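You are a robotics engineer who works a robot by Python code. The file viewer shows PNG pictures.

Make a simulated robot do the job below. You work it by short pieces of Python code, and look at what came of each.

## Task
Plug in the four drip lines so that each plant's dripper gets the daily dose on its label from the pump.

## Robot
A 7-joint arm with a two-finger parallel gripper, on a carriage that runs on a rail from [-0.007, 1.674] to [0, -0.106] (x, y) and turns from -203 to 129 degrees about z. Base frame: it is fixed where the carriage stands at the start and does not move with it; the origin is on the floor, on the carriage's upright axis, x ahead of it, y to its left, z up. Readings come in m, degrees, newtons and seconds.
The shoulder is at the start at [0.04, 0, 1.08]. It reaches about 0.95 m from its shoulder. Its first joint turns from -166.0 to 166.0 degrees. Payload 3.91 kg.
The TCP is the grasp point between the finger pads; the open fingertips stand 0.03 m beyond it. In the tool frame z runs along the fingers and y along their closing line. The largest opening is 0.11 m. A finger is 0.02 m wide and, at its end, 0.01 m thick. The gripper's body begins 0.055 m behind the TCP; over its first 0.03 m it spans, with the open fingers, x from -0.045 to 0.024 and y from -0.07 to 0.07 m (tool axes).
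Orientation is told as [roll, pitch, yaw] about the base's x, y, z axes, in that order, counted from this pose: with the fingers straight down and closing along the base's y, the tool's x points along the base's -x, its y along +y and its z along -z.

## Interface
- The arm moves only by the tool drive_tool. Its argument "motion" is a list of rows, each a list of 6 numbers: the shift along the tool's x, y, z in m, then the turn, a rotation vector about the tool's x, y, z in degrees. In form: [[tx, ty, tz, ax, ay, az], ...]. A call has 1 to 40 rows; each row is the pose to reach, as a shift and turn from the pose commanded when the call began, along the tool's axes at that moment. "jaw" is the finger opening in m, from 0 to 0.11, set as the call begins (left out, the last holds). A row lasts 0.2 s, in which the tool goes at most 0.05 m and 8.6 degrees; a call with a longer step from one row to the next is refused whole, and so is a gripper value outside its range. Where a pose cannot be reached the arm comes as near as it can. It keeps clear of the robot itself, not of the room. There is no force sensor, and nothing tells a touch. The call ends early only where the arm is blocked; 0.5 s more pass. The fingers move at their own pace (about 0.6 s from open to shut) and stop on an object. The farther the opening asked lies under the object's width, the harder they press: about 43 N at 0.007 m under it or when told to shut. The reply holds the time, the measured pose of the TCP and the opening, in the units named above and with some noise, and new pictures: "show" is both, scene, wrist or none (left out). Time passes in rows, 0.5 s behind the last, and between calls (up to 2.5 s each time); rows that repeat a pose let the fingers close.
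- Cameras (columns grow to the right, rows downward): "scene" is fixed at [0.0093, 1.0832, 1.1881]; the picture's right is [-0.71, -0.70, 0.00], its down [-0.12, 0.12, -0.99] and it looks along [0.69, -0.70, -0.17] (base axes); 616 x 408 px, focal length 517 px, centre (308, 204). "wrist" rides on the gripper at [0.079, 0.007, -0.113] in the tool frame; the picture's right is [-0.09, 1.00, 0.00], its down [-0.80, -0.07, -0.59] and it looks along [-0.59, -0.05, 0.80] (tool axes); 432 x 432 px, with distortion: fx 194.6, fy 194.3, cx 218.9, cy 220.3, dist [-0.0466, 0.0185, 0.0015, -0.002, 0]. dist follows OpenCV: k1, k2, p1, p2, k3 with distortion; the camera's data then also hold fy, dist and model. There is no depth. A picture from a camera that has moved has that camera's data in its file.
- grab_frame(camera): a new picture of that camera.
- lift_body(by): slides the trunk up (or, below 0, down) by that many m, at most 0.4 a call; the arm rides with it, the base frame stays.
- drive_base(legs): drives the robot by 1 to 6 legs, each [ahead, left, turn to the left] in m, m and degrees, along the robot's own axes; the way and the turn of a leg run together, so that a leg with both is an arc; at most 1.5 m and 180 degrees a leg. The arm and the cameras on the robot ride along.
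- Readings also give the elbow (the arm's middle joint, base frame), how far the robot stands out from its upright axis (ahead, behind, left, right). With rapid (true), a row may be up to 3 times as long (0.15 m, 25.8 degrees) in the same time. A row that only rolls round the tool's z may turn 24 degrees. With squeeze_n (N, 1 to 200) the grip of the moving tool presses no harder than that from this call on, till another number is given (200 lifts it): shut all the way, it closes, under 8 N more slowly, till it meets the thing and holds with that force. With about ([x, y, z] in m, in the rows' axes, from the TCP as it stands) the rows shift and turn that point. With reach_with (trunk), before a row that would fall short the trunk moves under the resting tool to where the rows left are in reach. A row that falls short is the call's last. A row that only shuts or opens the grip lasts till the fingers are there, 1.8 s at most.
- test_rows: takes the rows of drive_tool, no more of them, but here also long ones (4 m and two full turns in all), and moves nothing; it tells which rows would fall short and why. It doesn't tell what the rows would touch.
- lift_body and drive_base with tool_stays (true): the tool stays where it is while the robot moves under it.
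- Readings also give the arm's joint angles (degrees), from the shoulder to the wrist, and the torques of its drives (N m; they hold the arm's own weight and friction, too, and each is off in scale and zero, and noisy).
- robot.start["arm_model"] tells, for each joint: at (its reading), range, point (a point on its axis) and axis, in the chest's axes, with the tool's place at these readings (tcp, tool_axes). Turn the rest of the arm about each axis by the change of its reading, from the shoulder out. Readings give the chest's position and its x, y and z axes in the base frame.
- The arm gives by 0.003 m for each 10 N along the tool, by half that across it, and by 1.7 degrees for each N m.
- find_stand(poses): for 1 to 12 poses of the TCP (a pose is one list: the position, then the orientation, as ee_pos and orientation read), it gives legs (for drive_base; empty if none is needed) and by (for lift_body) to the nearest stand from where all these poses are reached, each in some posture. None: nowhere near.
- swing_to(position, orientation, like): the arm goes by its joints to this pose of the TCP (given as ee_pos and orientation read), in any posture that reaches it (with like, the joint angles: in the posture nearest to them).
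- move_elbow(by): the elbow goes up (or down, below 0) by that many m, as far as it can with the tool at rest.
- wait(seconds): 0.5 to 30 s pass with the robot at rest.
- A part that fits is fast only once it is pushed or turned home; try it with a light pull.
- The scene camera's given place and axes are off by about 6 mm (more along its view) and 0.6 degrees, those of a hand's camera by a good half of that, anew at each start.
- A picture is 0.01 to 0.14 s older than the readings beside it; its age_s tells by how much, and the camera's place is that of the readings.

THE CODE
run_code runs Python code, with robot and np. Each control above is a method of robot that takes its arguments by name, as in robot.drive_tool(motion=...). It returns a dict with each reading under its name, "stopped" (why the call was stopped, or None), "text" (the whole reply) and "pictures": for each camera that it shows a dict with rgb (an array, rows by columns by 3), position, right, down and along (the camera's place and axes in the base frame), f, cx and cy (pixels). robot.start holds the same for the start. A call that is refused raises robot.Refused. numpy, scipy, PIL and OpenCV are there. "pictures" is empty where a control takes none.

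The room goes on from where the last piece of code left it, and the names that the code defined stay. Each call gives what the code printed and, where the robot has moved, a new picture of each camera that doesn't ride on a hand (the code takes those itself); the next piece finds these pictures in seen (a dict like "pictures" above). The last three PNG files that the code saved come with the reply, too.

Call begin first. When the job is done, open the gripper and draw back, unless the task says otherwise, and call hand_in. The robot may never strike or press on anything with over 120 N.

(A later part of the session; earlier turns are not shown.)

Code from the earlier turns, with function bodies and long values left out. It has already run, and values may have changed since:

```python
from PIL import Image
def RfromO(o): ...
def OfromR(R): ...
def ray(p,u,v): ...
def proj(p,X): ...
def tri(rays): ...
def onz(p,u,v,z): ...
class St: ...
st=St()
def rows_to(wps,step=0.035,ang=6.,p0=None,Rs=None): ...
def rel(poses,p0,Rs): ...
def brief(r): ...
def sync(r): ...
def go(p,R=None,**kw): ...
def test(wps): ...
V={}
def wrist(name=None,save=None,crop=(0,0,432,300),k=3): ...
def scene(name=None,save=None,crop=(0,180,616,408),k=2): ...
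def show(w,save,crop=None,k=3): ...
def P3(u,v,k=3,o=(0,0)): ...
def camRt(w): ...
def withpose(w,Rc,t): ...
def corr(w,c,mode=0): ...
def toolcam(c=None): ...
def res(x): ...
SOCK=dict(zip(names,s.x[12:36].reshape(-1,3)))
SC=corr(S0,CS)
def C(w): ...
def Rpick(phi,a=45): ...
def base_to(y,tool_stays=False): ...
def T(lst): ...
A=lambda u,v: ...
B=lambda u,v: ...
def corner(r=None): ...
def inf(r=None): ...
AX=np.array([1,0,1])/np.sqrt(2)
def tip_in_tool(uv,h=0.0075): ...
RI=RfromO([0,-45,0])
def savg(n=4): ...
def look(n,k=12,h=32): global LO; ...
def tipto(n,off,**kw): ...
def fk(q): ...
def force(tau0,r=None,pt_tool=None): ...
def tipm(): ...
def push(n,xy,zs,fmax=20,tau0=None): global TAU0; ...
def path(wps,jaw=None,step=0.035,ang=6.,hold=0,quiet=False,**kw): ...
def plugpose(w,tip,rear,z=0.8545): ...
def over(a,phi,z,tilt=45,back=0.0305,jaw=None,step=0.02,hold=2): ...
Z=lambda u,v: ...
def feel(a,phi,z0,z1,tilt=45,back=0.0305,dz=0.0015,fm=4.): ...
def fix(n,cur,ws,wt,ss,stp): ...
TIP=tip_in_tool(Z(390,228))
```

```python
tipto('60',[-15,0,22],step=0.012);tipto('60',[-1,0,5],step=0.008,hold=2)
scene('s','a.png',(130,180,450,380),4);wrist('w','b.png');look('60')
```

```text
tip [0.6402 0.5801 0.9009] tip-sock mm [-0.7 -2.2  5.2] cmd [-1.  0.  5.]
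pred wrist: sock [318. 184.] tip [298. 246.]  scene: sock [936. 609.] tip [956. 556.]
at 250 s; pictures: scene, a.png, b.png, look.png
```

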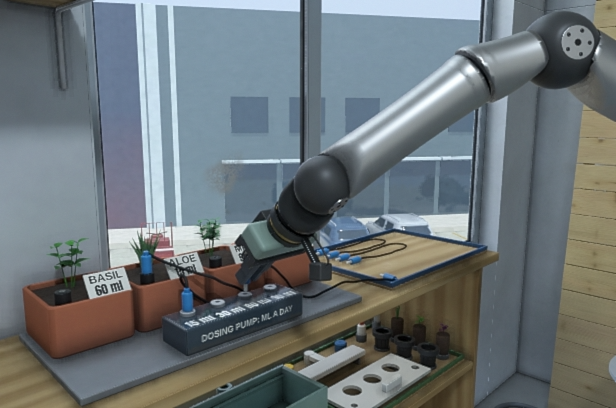

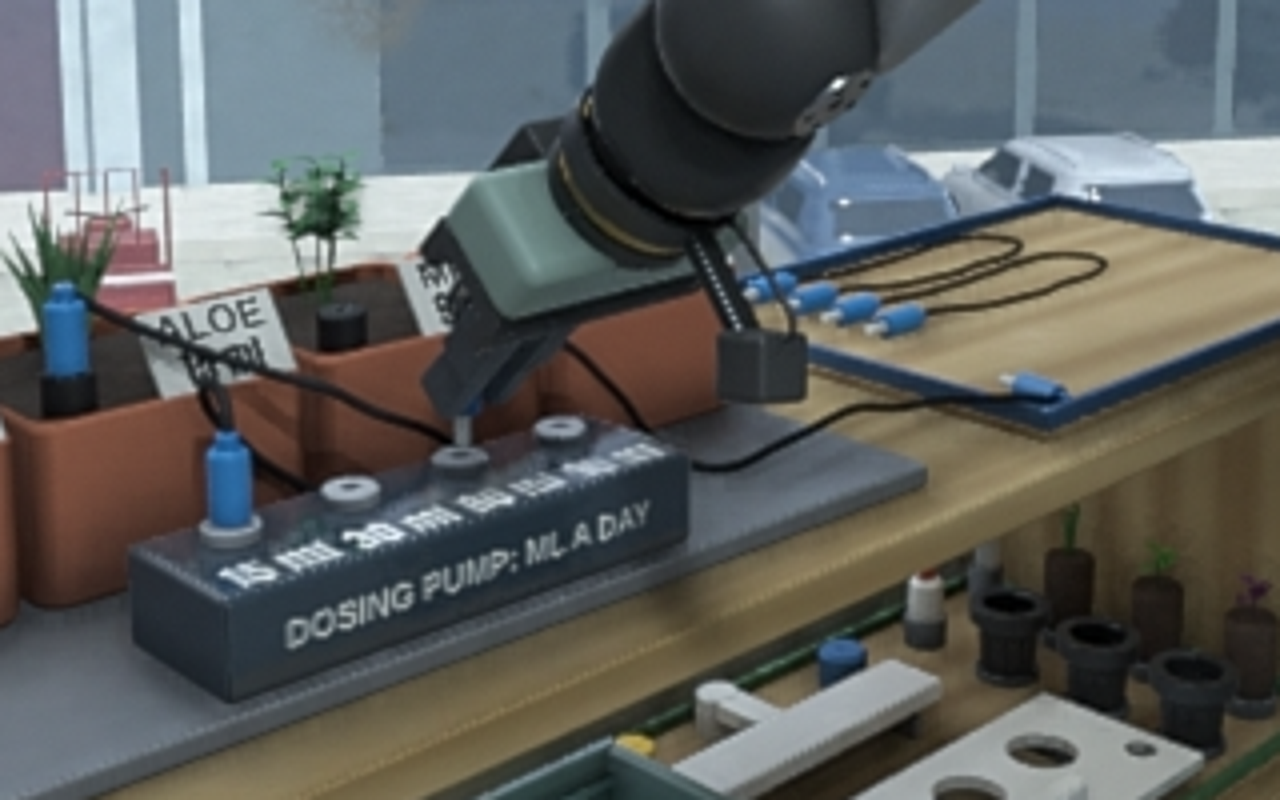

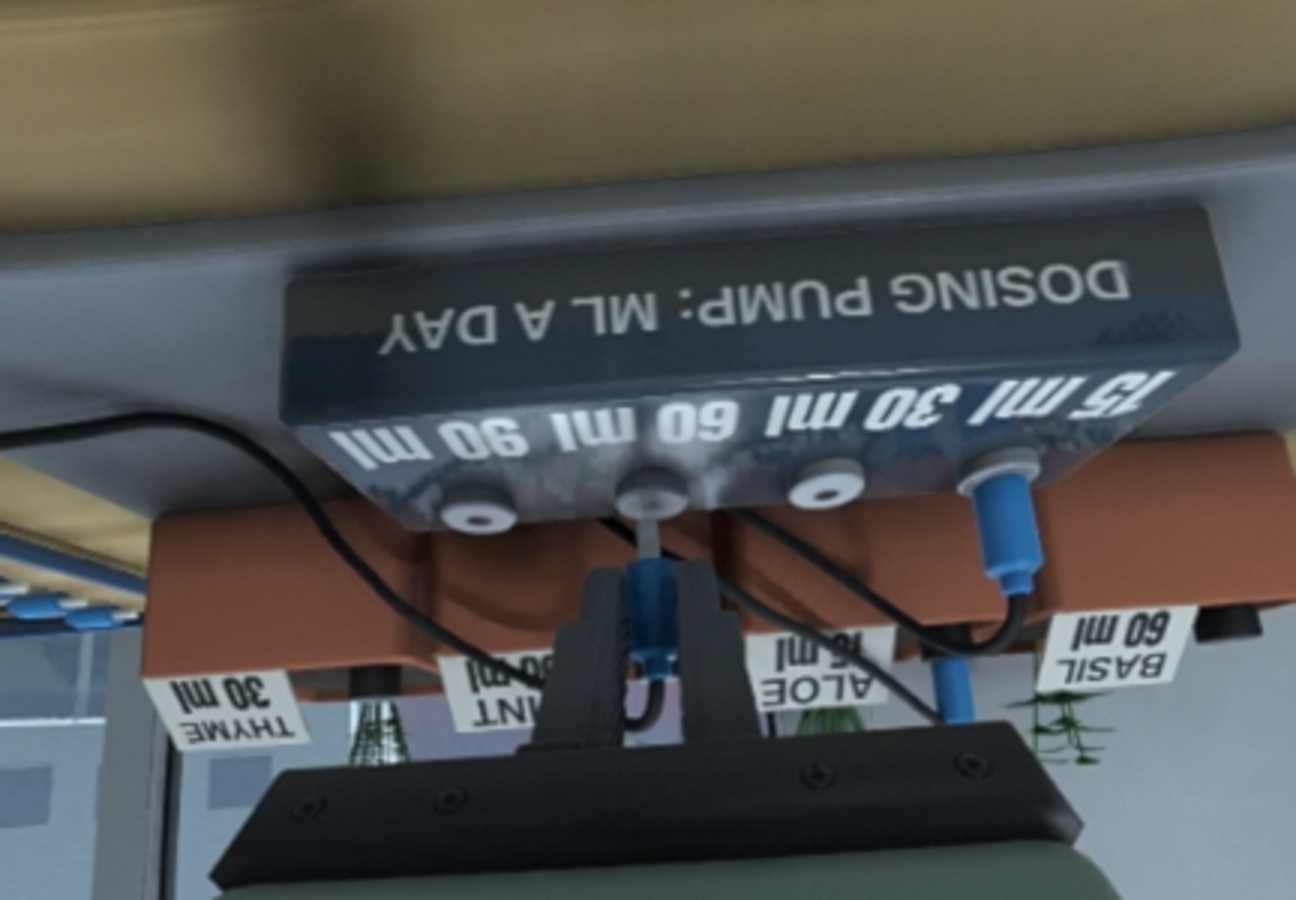

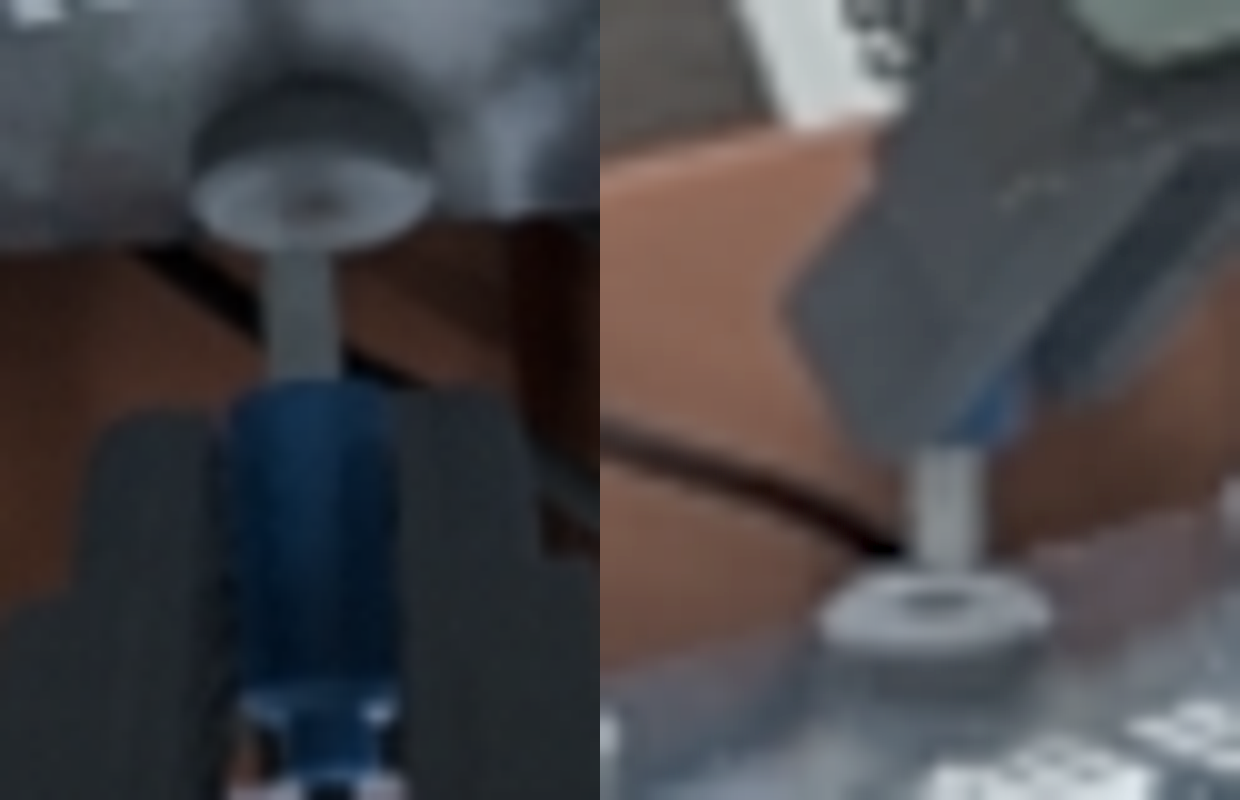

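```python
xy=fix('60',(-1,0),313,297,936,947)
tipto('60',[xy[0],xy[1],3],hold=1)
push('60',xy,[1,-1,-3,-5,-7],fmax=8);look('60')
```

```text
err -0.03 -1.36
1 tip [-0.8  0.8  1.8] F [-0.7  0.   0.5] [-0.1, -45.2, 0.2] 0.0135
-1 tip [-0.8  1.2 -0.7] F [ 1.2 -0.6  0.7] [0.0, -45.3, 0.0] 0.0135
-3 tip [-0.4 -0.1 -2.4] F [-0.7 -2.7  2.1] [-0.1, -45.3, 0.3] 0.0135
-5 tip [-0.   0.7 -3.3] F [ 1.8 -1.9  3.6] [0.0, -45.4, 0.2] 0.0135
-7 tip [ 0.5  0.7 -5.1] F [ 2.3 -1.7  2.8] [-0.1, -45.4, 0.2] 0.0135
tip [0.6414 0.583  0.8906] tip-sock mm [ 0.5  0.7 -5.1] cmd [-1.   1.4 -7. ]
pred wrist: sock [304. 319.] tip [298. 246.]  scene: sock [936. 609.] tip [928. 658.]
at 253 s; pictures: scene, look.png
```

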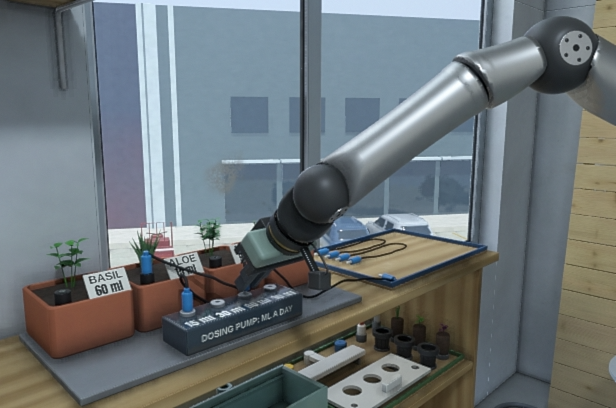

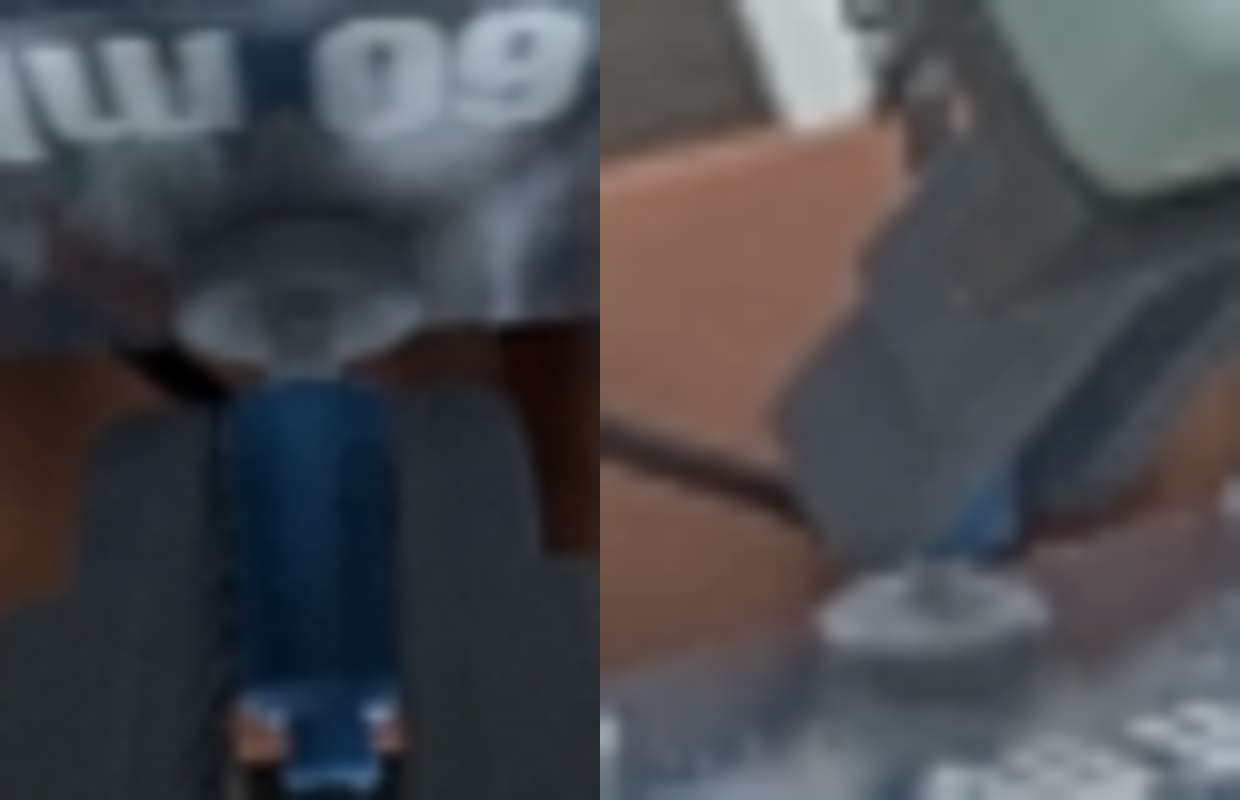

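```python
xy=(-0.6,0.9)
push('60',xy,[-9,-11,-13,-15,-17,-19,-21,-23],fmax=19,tau0=1);look('60')
push('60',xy,[-17,-12,-9,-14,-20,-13],fmax=25,tau0=1)
```

```text
-9 tip [-0.   0.5 -5.9] F [ 1.3 -1.2  4. ] [0.1, -45.4, 0.2] 0.0135
-11 tip [-1.1 -0.3 -8. ] F [ 0.4 -1.7  6.7] [0.0, -45.5, 0.2] 0.0135
-13 tip [-0.3  0.4 -6.9] F [ 1.7 -1.4  8.3] [0.1, -45.7, 0.1] 0.0135
-15 tip [ -1.4   0.2 -10. ] F [ 1.8 -1.5 10.1] [0.2, -45.7, 0.0] 0.0135
-17 tip [ -0.9   0.1 -11.6] F [-1.2 -3.7  8.4] [-0.1, -45.5, 0.1] 0.0135
-19 tip [ -0.1   1.4 -13.6] F [-1.4 -3.9 10.4] [-0.1, -45.5, 0.1] 0.0135
-21 tip [  0.    1.5 -13.6] F [ 1.1 -2.1 13. ] [0.3, -45.8, -0.1] 0.0135
-23 tip [ -0.    1.4 -13.5] F [ 1.  -2.  16.8] [0.3, -45.9, -0.1] 0.0135
tip [0.6409 0.5837 0.8822] tip-sock mm [ -0.    1.4 -13.5] cmd [ -0.6   0.9 -23. ]
pred wrist: sock [300. 400.] tip [298. 246.]  scene: sock [936. 609.] tip [927. 741.]
-17 tip [ -0.1   1.3 -13.6] F [ 0.9 -3.8  6.4] [-0.2, -45.5, 0.1] 0.0135
-12 tip [ -0.2   1.3 -13.6] F [ 2.4 -1.9 -1.9] [-0.3, -45.2, 0.4] 0.0135
-9 tip [ -0.2   1.4 -13.5] F [ 1.  -2.6 -6.7] [-0.3, -44.8, 0.3] 0.0135
-14 tip [ -0.2   1.3 -13.6] F [ 1.2 -2.6  1.1] [-0.2, -45.2, 0.1] 0.0135
-20 tip [ -0.1   1.4 -13.6] F [ 2.1 -2.6 10.9] [0.2, -45.7, -0.1] 0.0135
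-13 tip [ -0.2   1.3 -13.6] F [ 3.  -1.6 -1.3] [-0.2, -45.2, 0.0] 0.0135
at 262 s; pictures: scene, look.png
```

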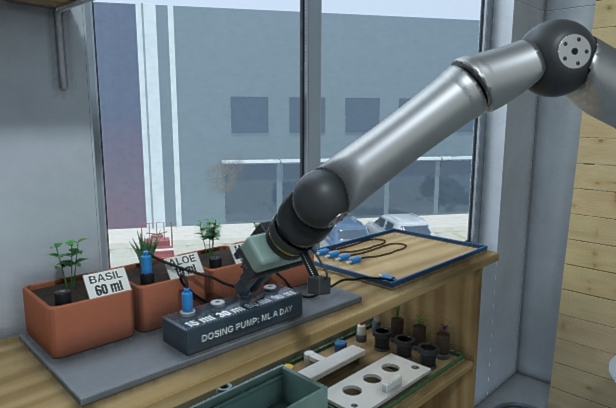

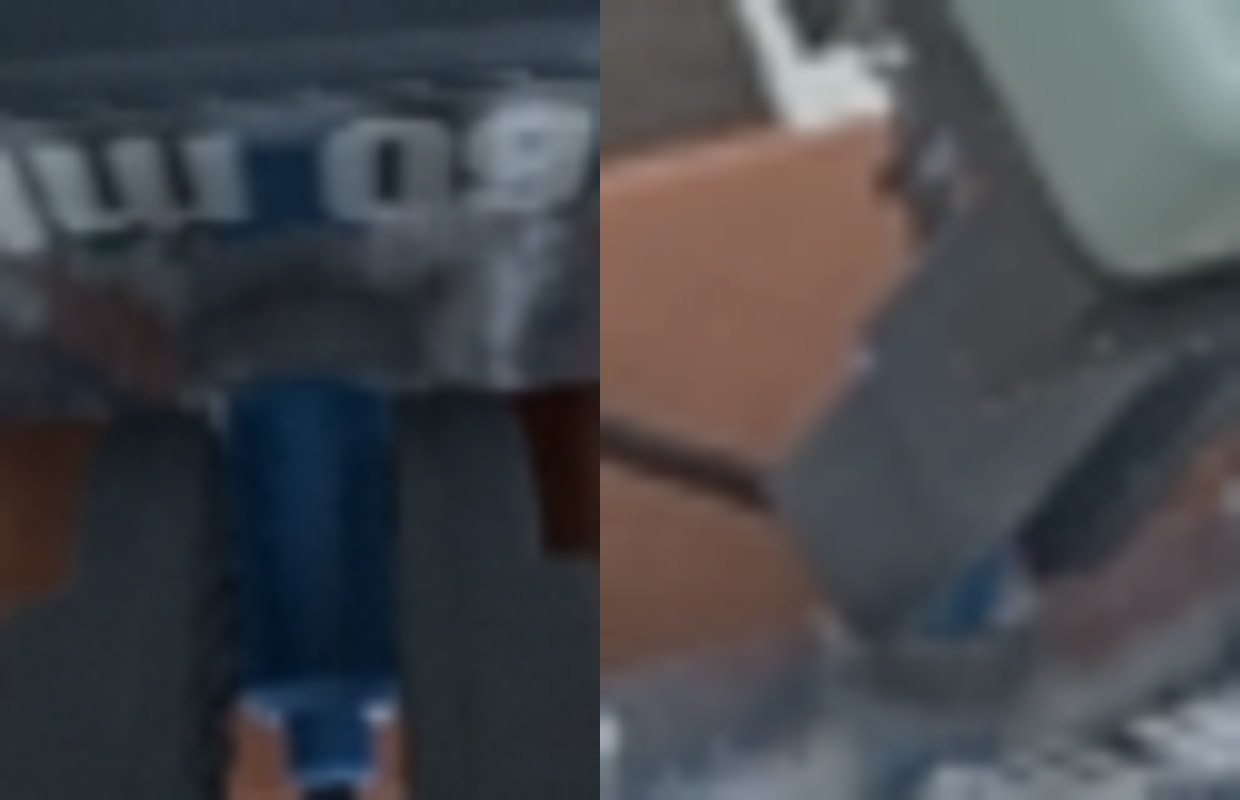

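```python
go(st.p,RI,jaw=0.026,hold=2)
go(st.p+np.array([-0.05,0,0.035]),RI,step=0.012)
wrist('w','a.png')
path([([0.55,0.52,1.05],RI),([0.58,0.27,1.00],RfromO([0,0,0]))],hold=1,jaw=0.06)
wrist('c1','b.png');scene('s','c.png',(130,180,450,380),4)
```

```text
t 262.7 pos [0.6194, 0.5846, 0.9274] ori [-0.3, -45.1, 0.2] w 0.0261 q [-44.2, 56.7, 6.8, 70.1, -68.1, 40.0, 96.5] stop None
t 264.3 pos [0.5686, 0.5838, 0.9626] ori [-0.2, -45.2, 0.0] w 0.0261 q [-47.7, 48.9, 6.2, 79.5, -68.2, 41.5, 100.8] stop None
t 267.2 pos [0.5801, 0.2704, 0.9976] ori [0.3, -0.1, 0.0] w 0.0602 q [3.5, 37.7, 30.3, 89.5, -21.0, 58.4, 32.7] stop None
at 267 s; pictures: scene, a.png, b.png, c.png
```

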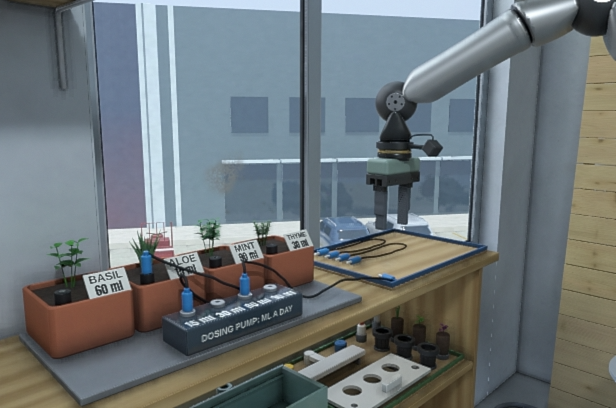

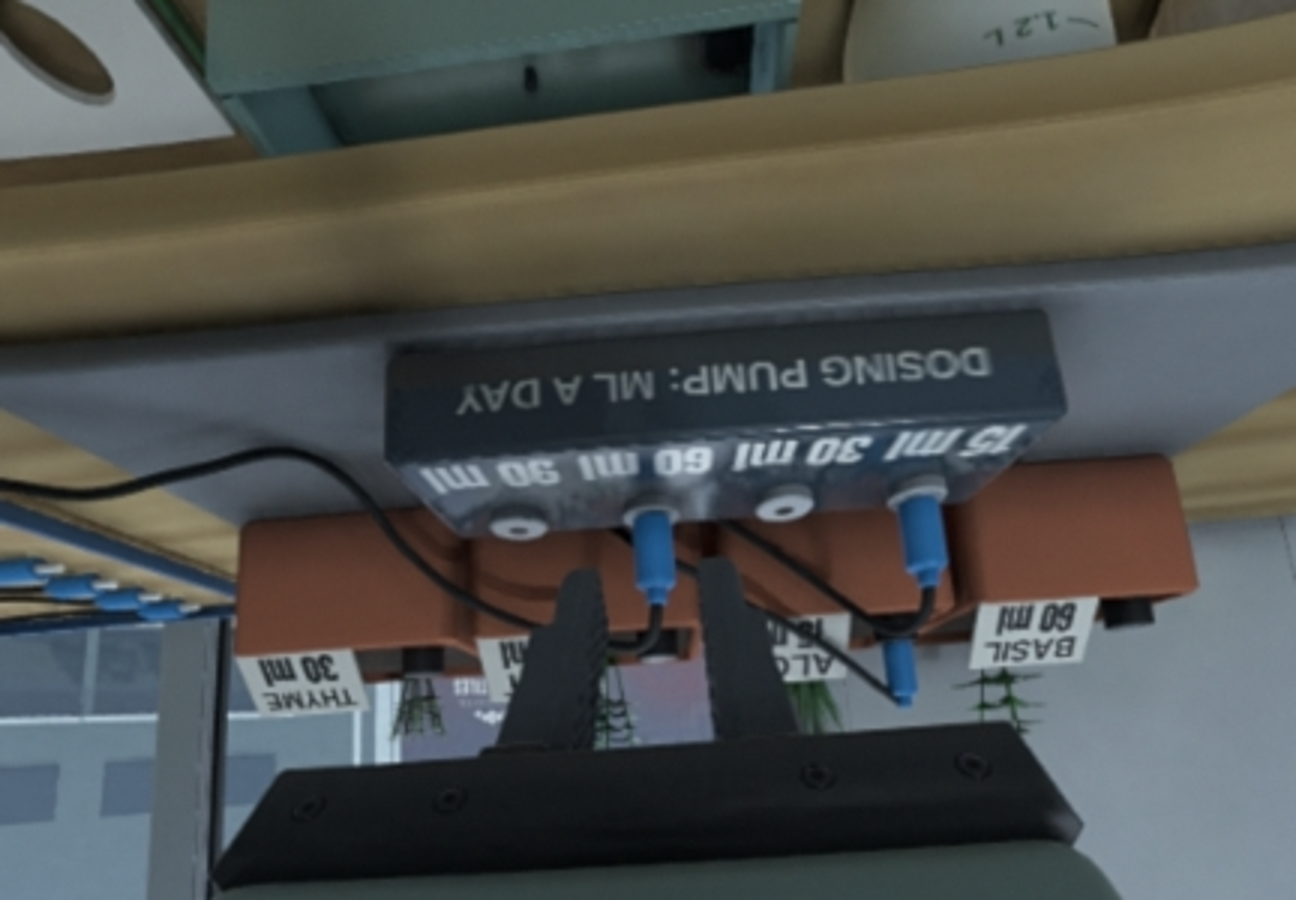

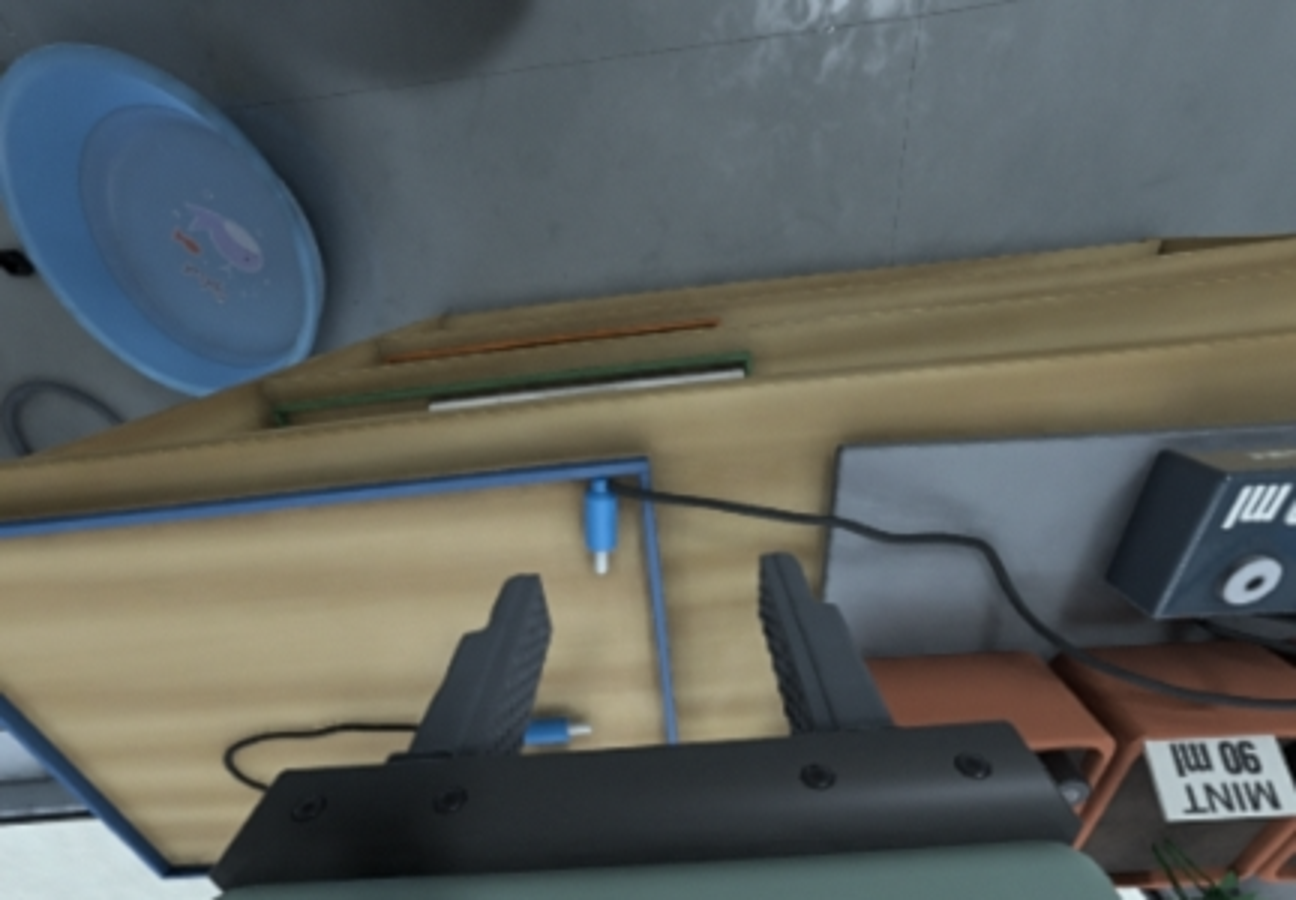

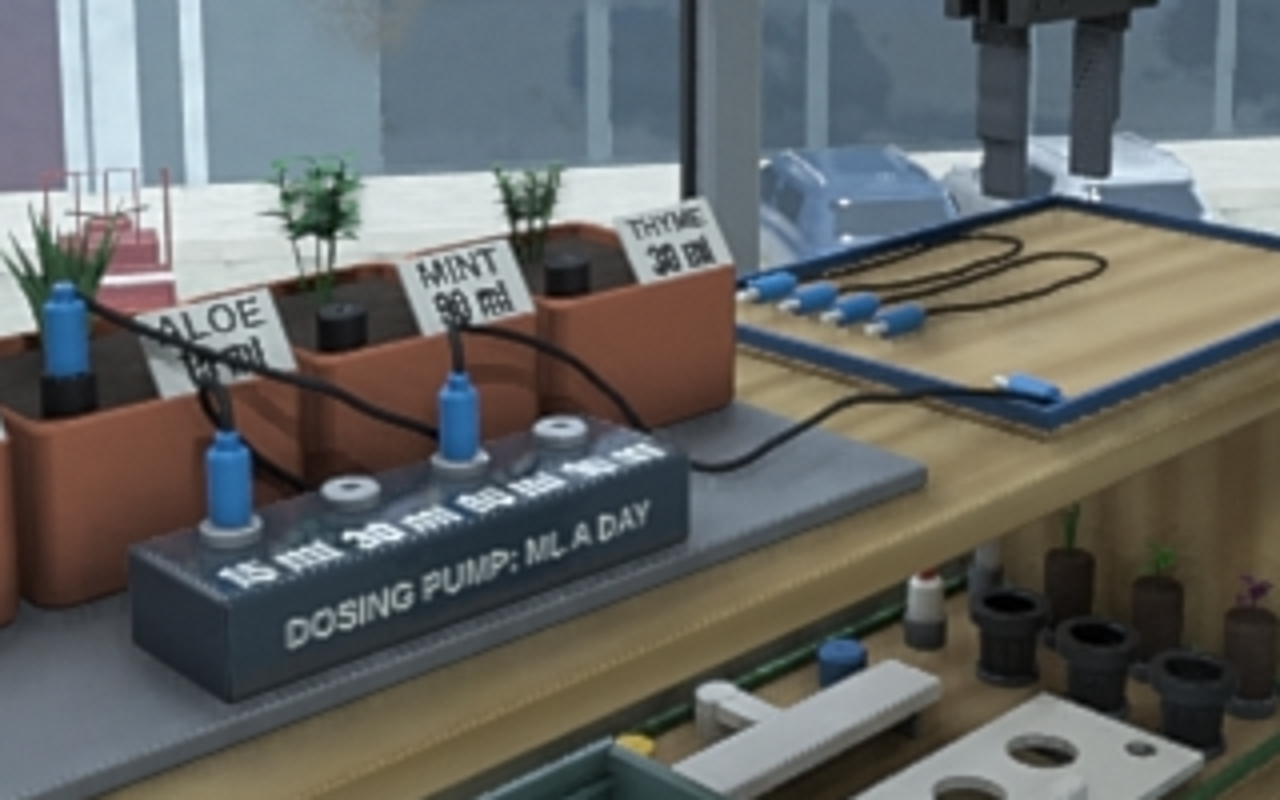

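```python
a,phi=plugpose(V['c1'],P3(601,572),P3(600,481))
print(onz(C(V['c1']),*P3(645,530),0.857))
path([([0.59,0.25,1.00],RfromO([0,0,90])),([0.59,0.25,0.99],RfromO([0,15,178]))],ang=8)
over(a,phi,0.885,jaw=0.022);brief(st.last)
w=wrist('c2');show(w,'a.png',(160,140,280,260),7)
```

```text
tip [0.6289 0.2386 0.8545] len 0.04629250472611662 phi -8.153774912283888
[0.6077 0.2631 0.857 ]
t 272.4 pos [0.5897, 0.2506, 0.9892] ori [0.1, 15.0, 178.3] w 0.0602 q [26.1, 46.7, 62.8, 100.6, -61.4, 55.3, -117.8] stop None
corner [0.5976 0.2412 0.8834] dev mm [-1.2 -1.7 -1.7] ori [-0.1, 45.2, 171.4] w 0.0224 tau [0.81, -13.89, 6.31, -6.82, -0.74, 0.8, 0.06]
t 274.1 pos [0.5835, 0.2433, 0.9116] ori [-0.1, 45.2, 171.4] w 0.0224 q [14.7, 45.4, 45.1, 120.5, -121.0, 49.4, -51.9] stop None
at 274 s; pictures: scene, a.png
```

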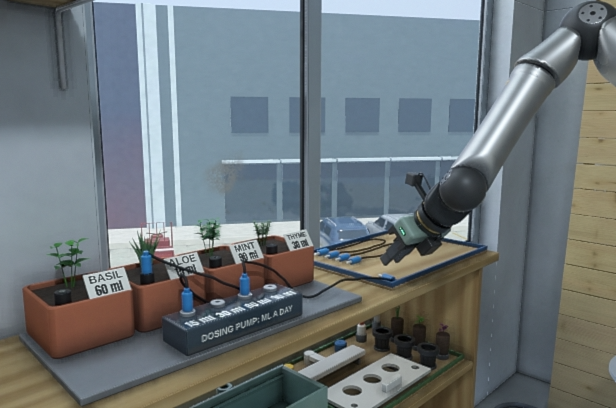

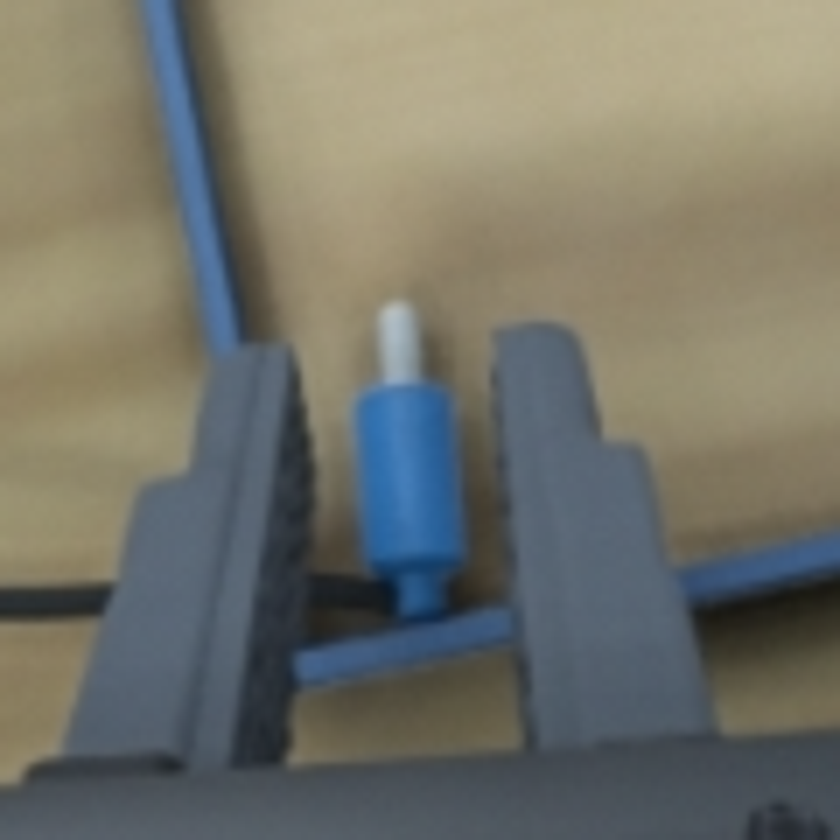

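```python
a,phi=plugpose(V['c2'],Z(398,302),Z(421,615))
print(onz(C(V['c2']),*Z(232,330),0.857),onz(C(V['c2']),*Z(207,330),0.857),onz(C(V['c2']),*Z(170,20),0.857),onz(C(V['c2']),*Z(340,592),0.857))
a=a+[0,-0.0015,0]
over(a,-6,0.866,jaw=0.022,step=0.006,back=0.030)
w=wrist('c3');show(w,'a.png',(160,140,280,260),7)
```

```text
tip [0.6308 0.2392 0.8545] len 0.04816752281133853 phi -8.082092087994223
[0.6314 0.2646 0.857 ] [0.6324 0.2683 0.857 ] [0.6844 0.2645 0.857 ] [0.5886 0.2567 0.857 ]
corner [0.5993 0.241  0.8663] dev mm [-1.8  0.3  0.2] ori [0.1, 45.2, 173.9] w 0.0224 tau [1.07, -14.27, 6.99, -7.09, -0.72, 0.63, 0.07]
at 275 s; pictures: scene, a.png
```

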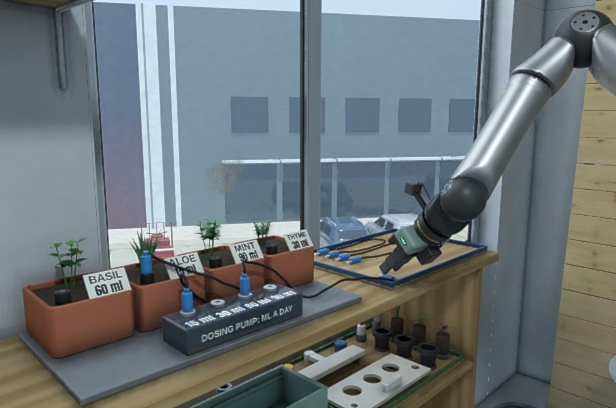

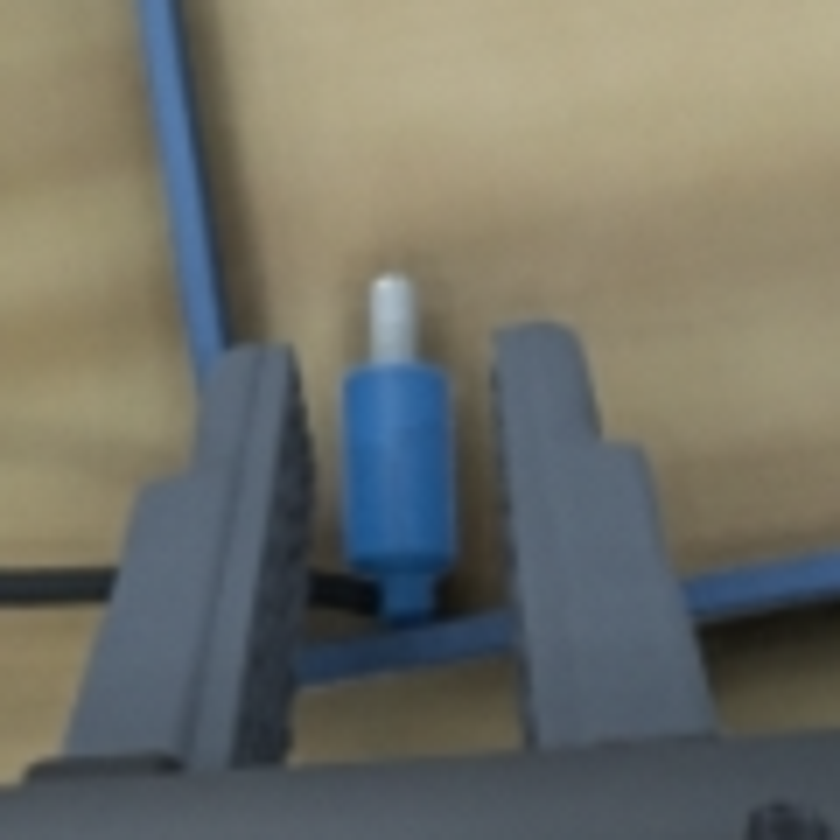

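```python
z,f=feel(a,-6,0.860,0.8475,dz=0.0022,back=0.0295,fm=3.5)
w=wrist('c4');show(w,'a.png',(160,140,280,260),7)
```

```text
0.8578 [0.6008 0.2425 0.8582] [-0.8  0.3  0.7]
0.8556 [0.6018 0.2416 0.8561] [-1.8  0.   1.2]
0.8534 [0.6007 0.2414 0.8528] [-1.1  0.1  0.2]
0.8512 [0.6019 0.242  0.852 ] [-0.4  0.1  0. ]
0.849 [0.6016 0.2418 0.8487] [-0.3  0.4  2.3]
0.8468 [0.6013 0.2417 0.8483] [4.5 2.  4. ]
at 279 s; pictures: scene, a.png
```

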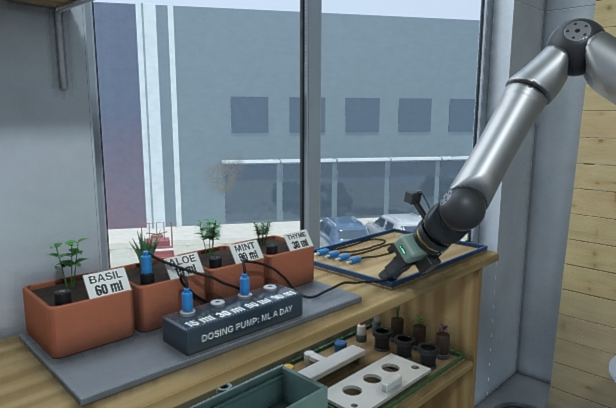

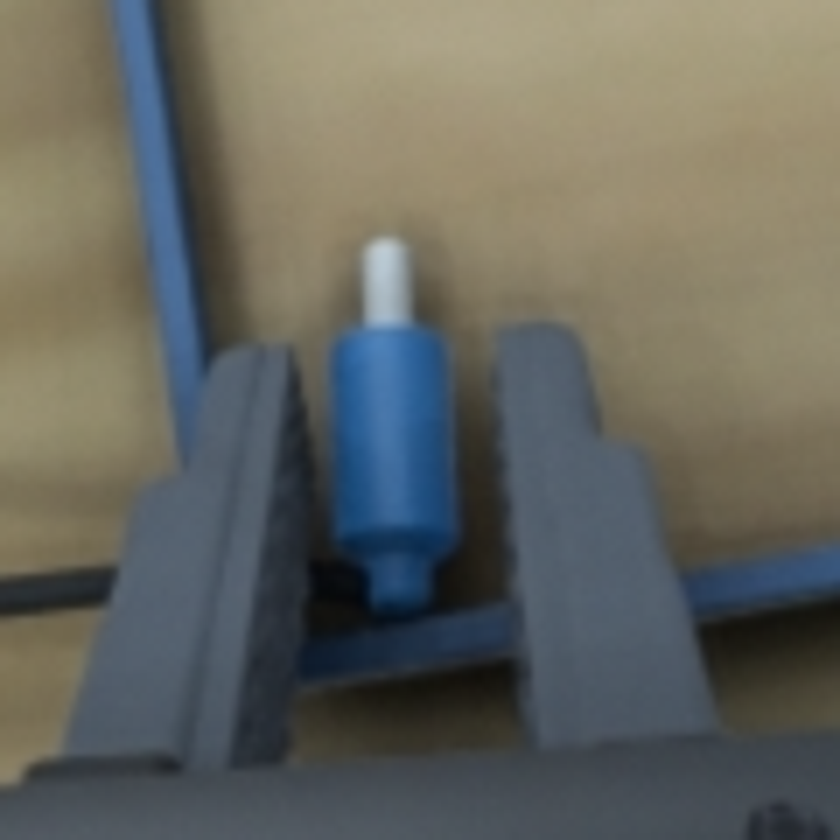

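```python
over(a,-6,0.8485,back=0.0298,step=0.005,hold=1)
w=wrist('c5');show(w,'a.png',(160,140,280,260),7)
go(st.p,st.R,jaw=0.0,hold=4,quiet=True);inf()
go(st.p+[0.005,0.005,0.05],st.R,step=0.012,quiet=True);inf()
w=wrist('g3');show(w,'b.png',(160,140,280,260),7)
```

```text
corner [0.6013 0.2417 0.8484] dev mm [-0.1  0.8 -0.2] ori [-0.4, 45.4, 173.4] w 0.0223 tau [0.49, -12.91, 5.27, -4.93, -0.23, 0.22, -0.04]
corner [0.5996 0.2402 0.8488] dev mm [-1.5 -0.5  0.3] ori [0.2, 44.9, 173.9] w 0.0134 tau [0.72, -13.19, 6.19, -5.57, -0.65, 0.35, 0.11]
corner [0.6043 0.2451 0.8966] dev mm [-1.8 -0.7 -1.9] ori [0.1, 44.9, 173.9] w 0.0134 tau [1.09, -13.31, 6.33, -7.27, -0.95, 0.72, 0.18]
at 283 s; pictures: scene, a.png, b.png
```

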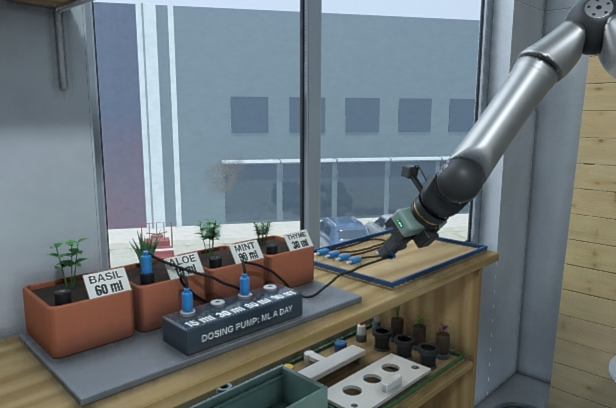

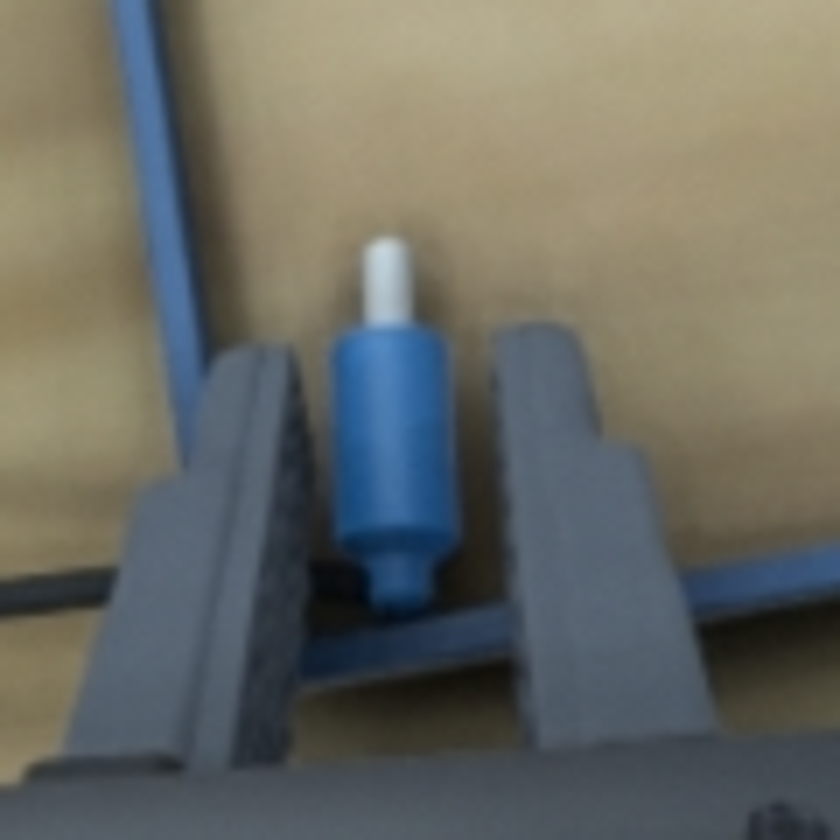

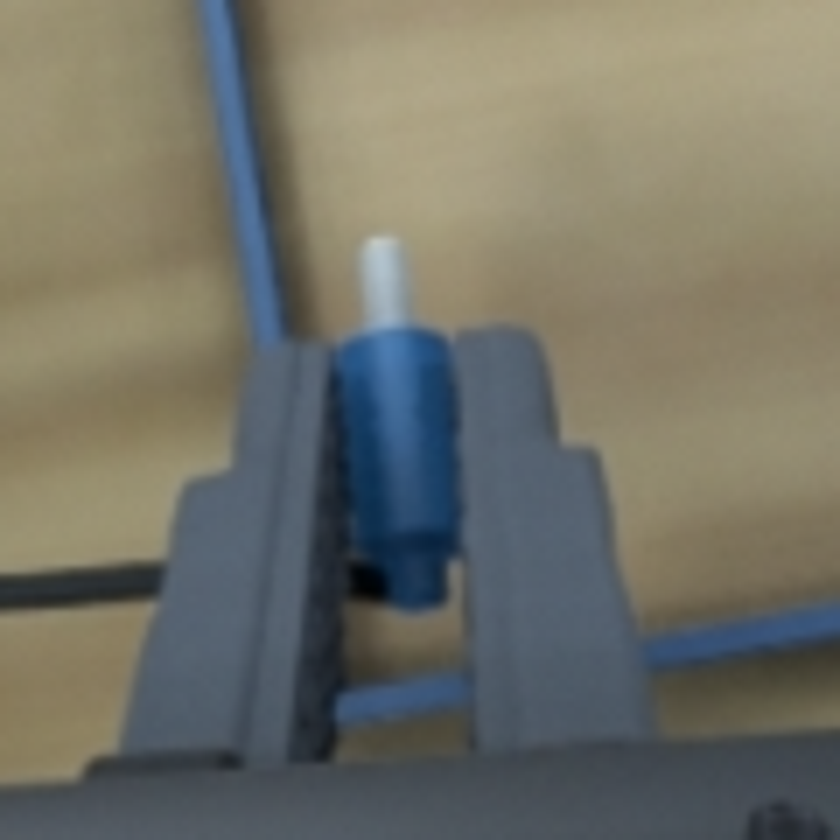

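```python
path([([0.59,0.33,0.99],Rpick(-30)),([0.58,0.40,1.03],Rpick(-90)),([0.55,0.45,1.07],RfromO([0,0,80])),([0.53,0.50,1.07],RfromO([0,-45,40]))],step=0.02,ang=6)
base_to(0.35)
RS=RfromO([0,-45,48]);go([0.45,0.68,1.07],RS,step=0.02,hold=2)
def side(fn='a.png'):
    global SO
    s=savg(6);tp=np.array(st.last['ee_pos'])+RfromO(st.last['orientation'])@TIP;u,v=proj(SC,tp)[0].round().astype(int);SO=(u-30,v-65)
    im=Image.fromarray(s['rgb']).crop((u-30,v-65,u+40,v+10)).resize((70*12,75*12),Image.BICUBIC)
    Image.fromarray(((np.array(im)/255.)**0.7*255).astype(np.uint8)).save(fn)
    Rt=RfromO(st.last['orientation']);p0=np.array(st.last['ee_pos'])
    for nm,X in dict(tip=TIP,front=TIP-AX*0.012,rear=TIP-AX*0.047,c1=[-.01,.0067,.03],c2=[.01,.0067,.03],c3=[-.01,.017,.03],c4=[.01,.017,.03]).items(): print(nm,((proj(SC,p0+Rt@np.array(X))[0]-SO+.5)*12).round())
TIP=tip_in_tool(Z(382,238));side();scene('s','b.png',(100,100,420,380),3)
```

```text
t 290.1 pos [0.5291, 0.4995, 1.0712] ori [-0.3, -44.9, 40.1] w 0.0134 q [-26.5, 24.0, 15.5, 106.1, -43.5, 7.6, 39.3] stop None
t 292.1 pos [0.5275, 0.75, 1.0696] ori [-0.3, -44.9, 40.2] w 0.0134 q [-26.6, 24.1, 15.4, 106.0, -43.4, 7.6, 39.3] stop None
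[-0.003, 0.3487, 0.4] [-0.0018, 0.3495, 1.0794]
t 294.5 pos [0.4496, 0.6811, 1.0705] ori [-0.1, -44.8, 48.2] w 0.0134 q [4.3, 14.1, 43.7, 125.1, -42.7, 0.6, 29.3] stop None
tip [362. 791.]
front [360. 671.]
rear [355. 318.]
c1 [277. 511.]
c2 [427. 653.]
c3 [273. 535.]
c4 [426. 679.]
at 295 s; pictures: scene, a.png, b.png
```

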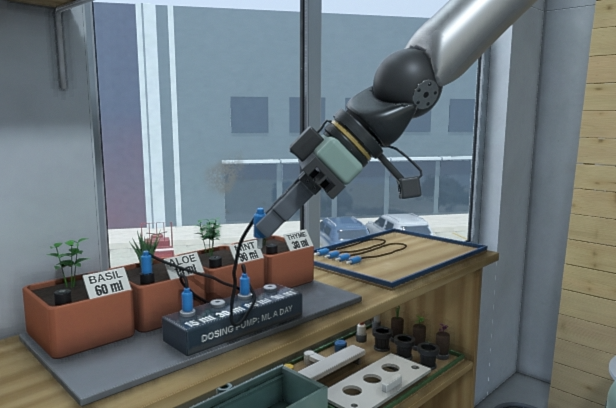

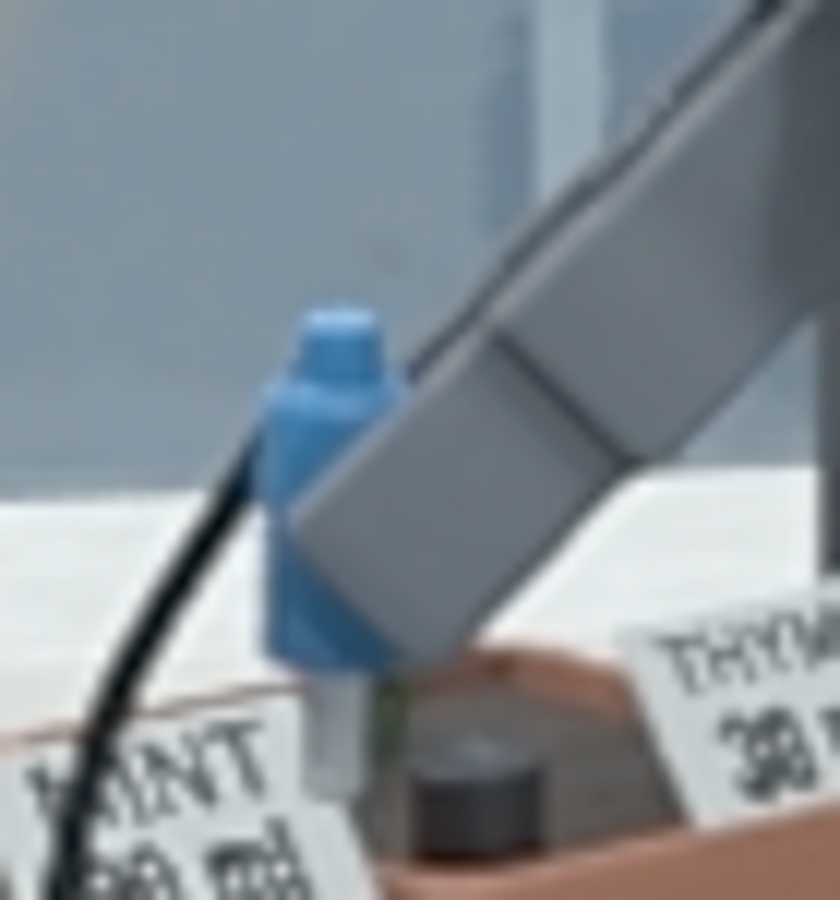

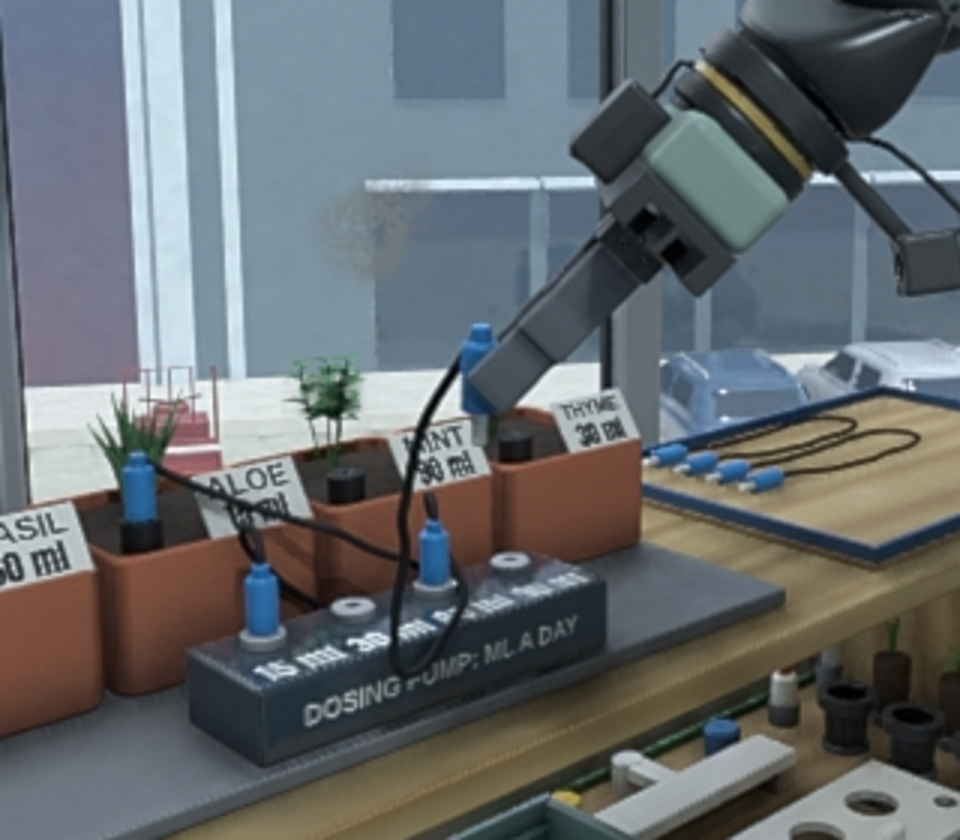

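```python
TIP=tip_in_tool(Z(382,238),h=0.005);print(TIP)
RI0=RfromO([0,-45,0]);RI=RfromO([0,-43.3,0])
path([([0.58,0.60,1.20],RfromO([0,-45,15])),([0.68,0.56,1.20],RI)],step=0.02)
scene('s','a.png',(60,30,380,380),3)
base_to(0.47)
tgt=SOCK['basil']+[0,0,0.05]-RI@TIP
path([([0.70,0.74,1.12],RI),(tgt,RI)],step=0.015)
scene('s','b.png',(0,130,320,380),4);wrist('w','c.png')
```

```text
[ 0.0153 -0.0014  0.0482]
t 298.4 pos [0.68, 0.5606, 1.1992] ori [-0.2, -43.6, 0.2] w 0.0134 q [-1.7, 26.0, 29.9, 82.8, -47.6, 41.4, 52.2] stop None
t 300.2 pos [0.6818, 0.6804, 1.199] ori [0.2, -43.2, -0.2] w 0.0134 q [-1.3, 26.1, 30.3, 82.7, -47.0, 41.5, 51.6] stop None
[-0.0004, 0.472, -0.1] [-0.0036, 0.4713, 1.0807]
t 304.0 pos [0.7144, 0.8271, 1.0338] ori [0.1, -43.2, -0.2] w 0.0134 q [-22.5, 48.6, 19.9, 69.6, -63.0, 40.2, 73.5] stop None
at 304 s; pictures: scene, a.png, b.png, c.png
```

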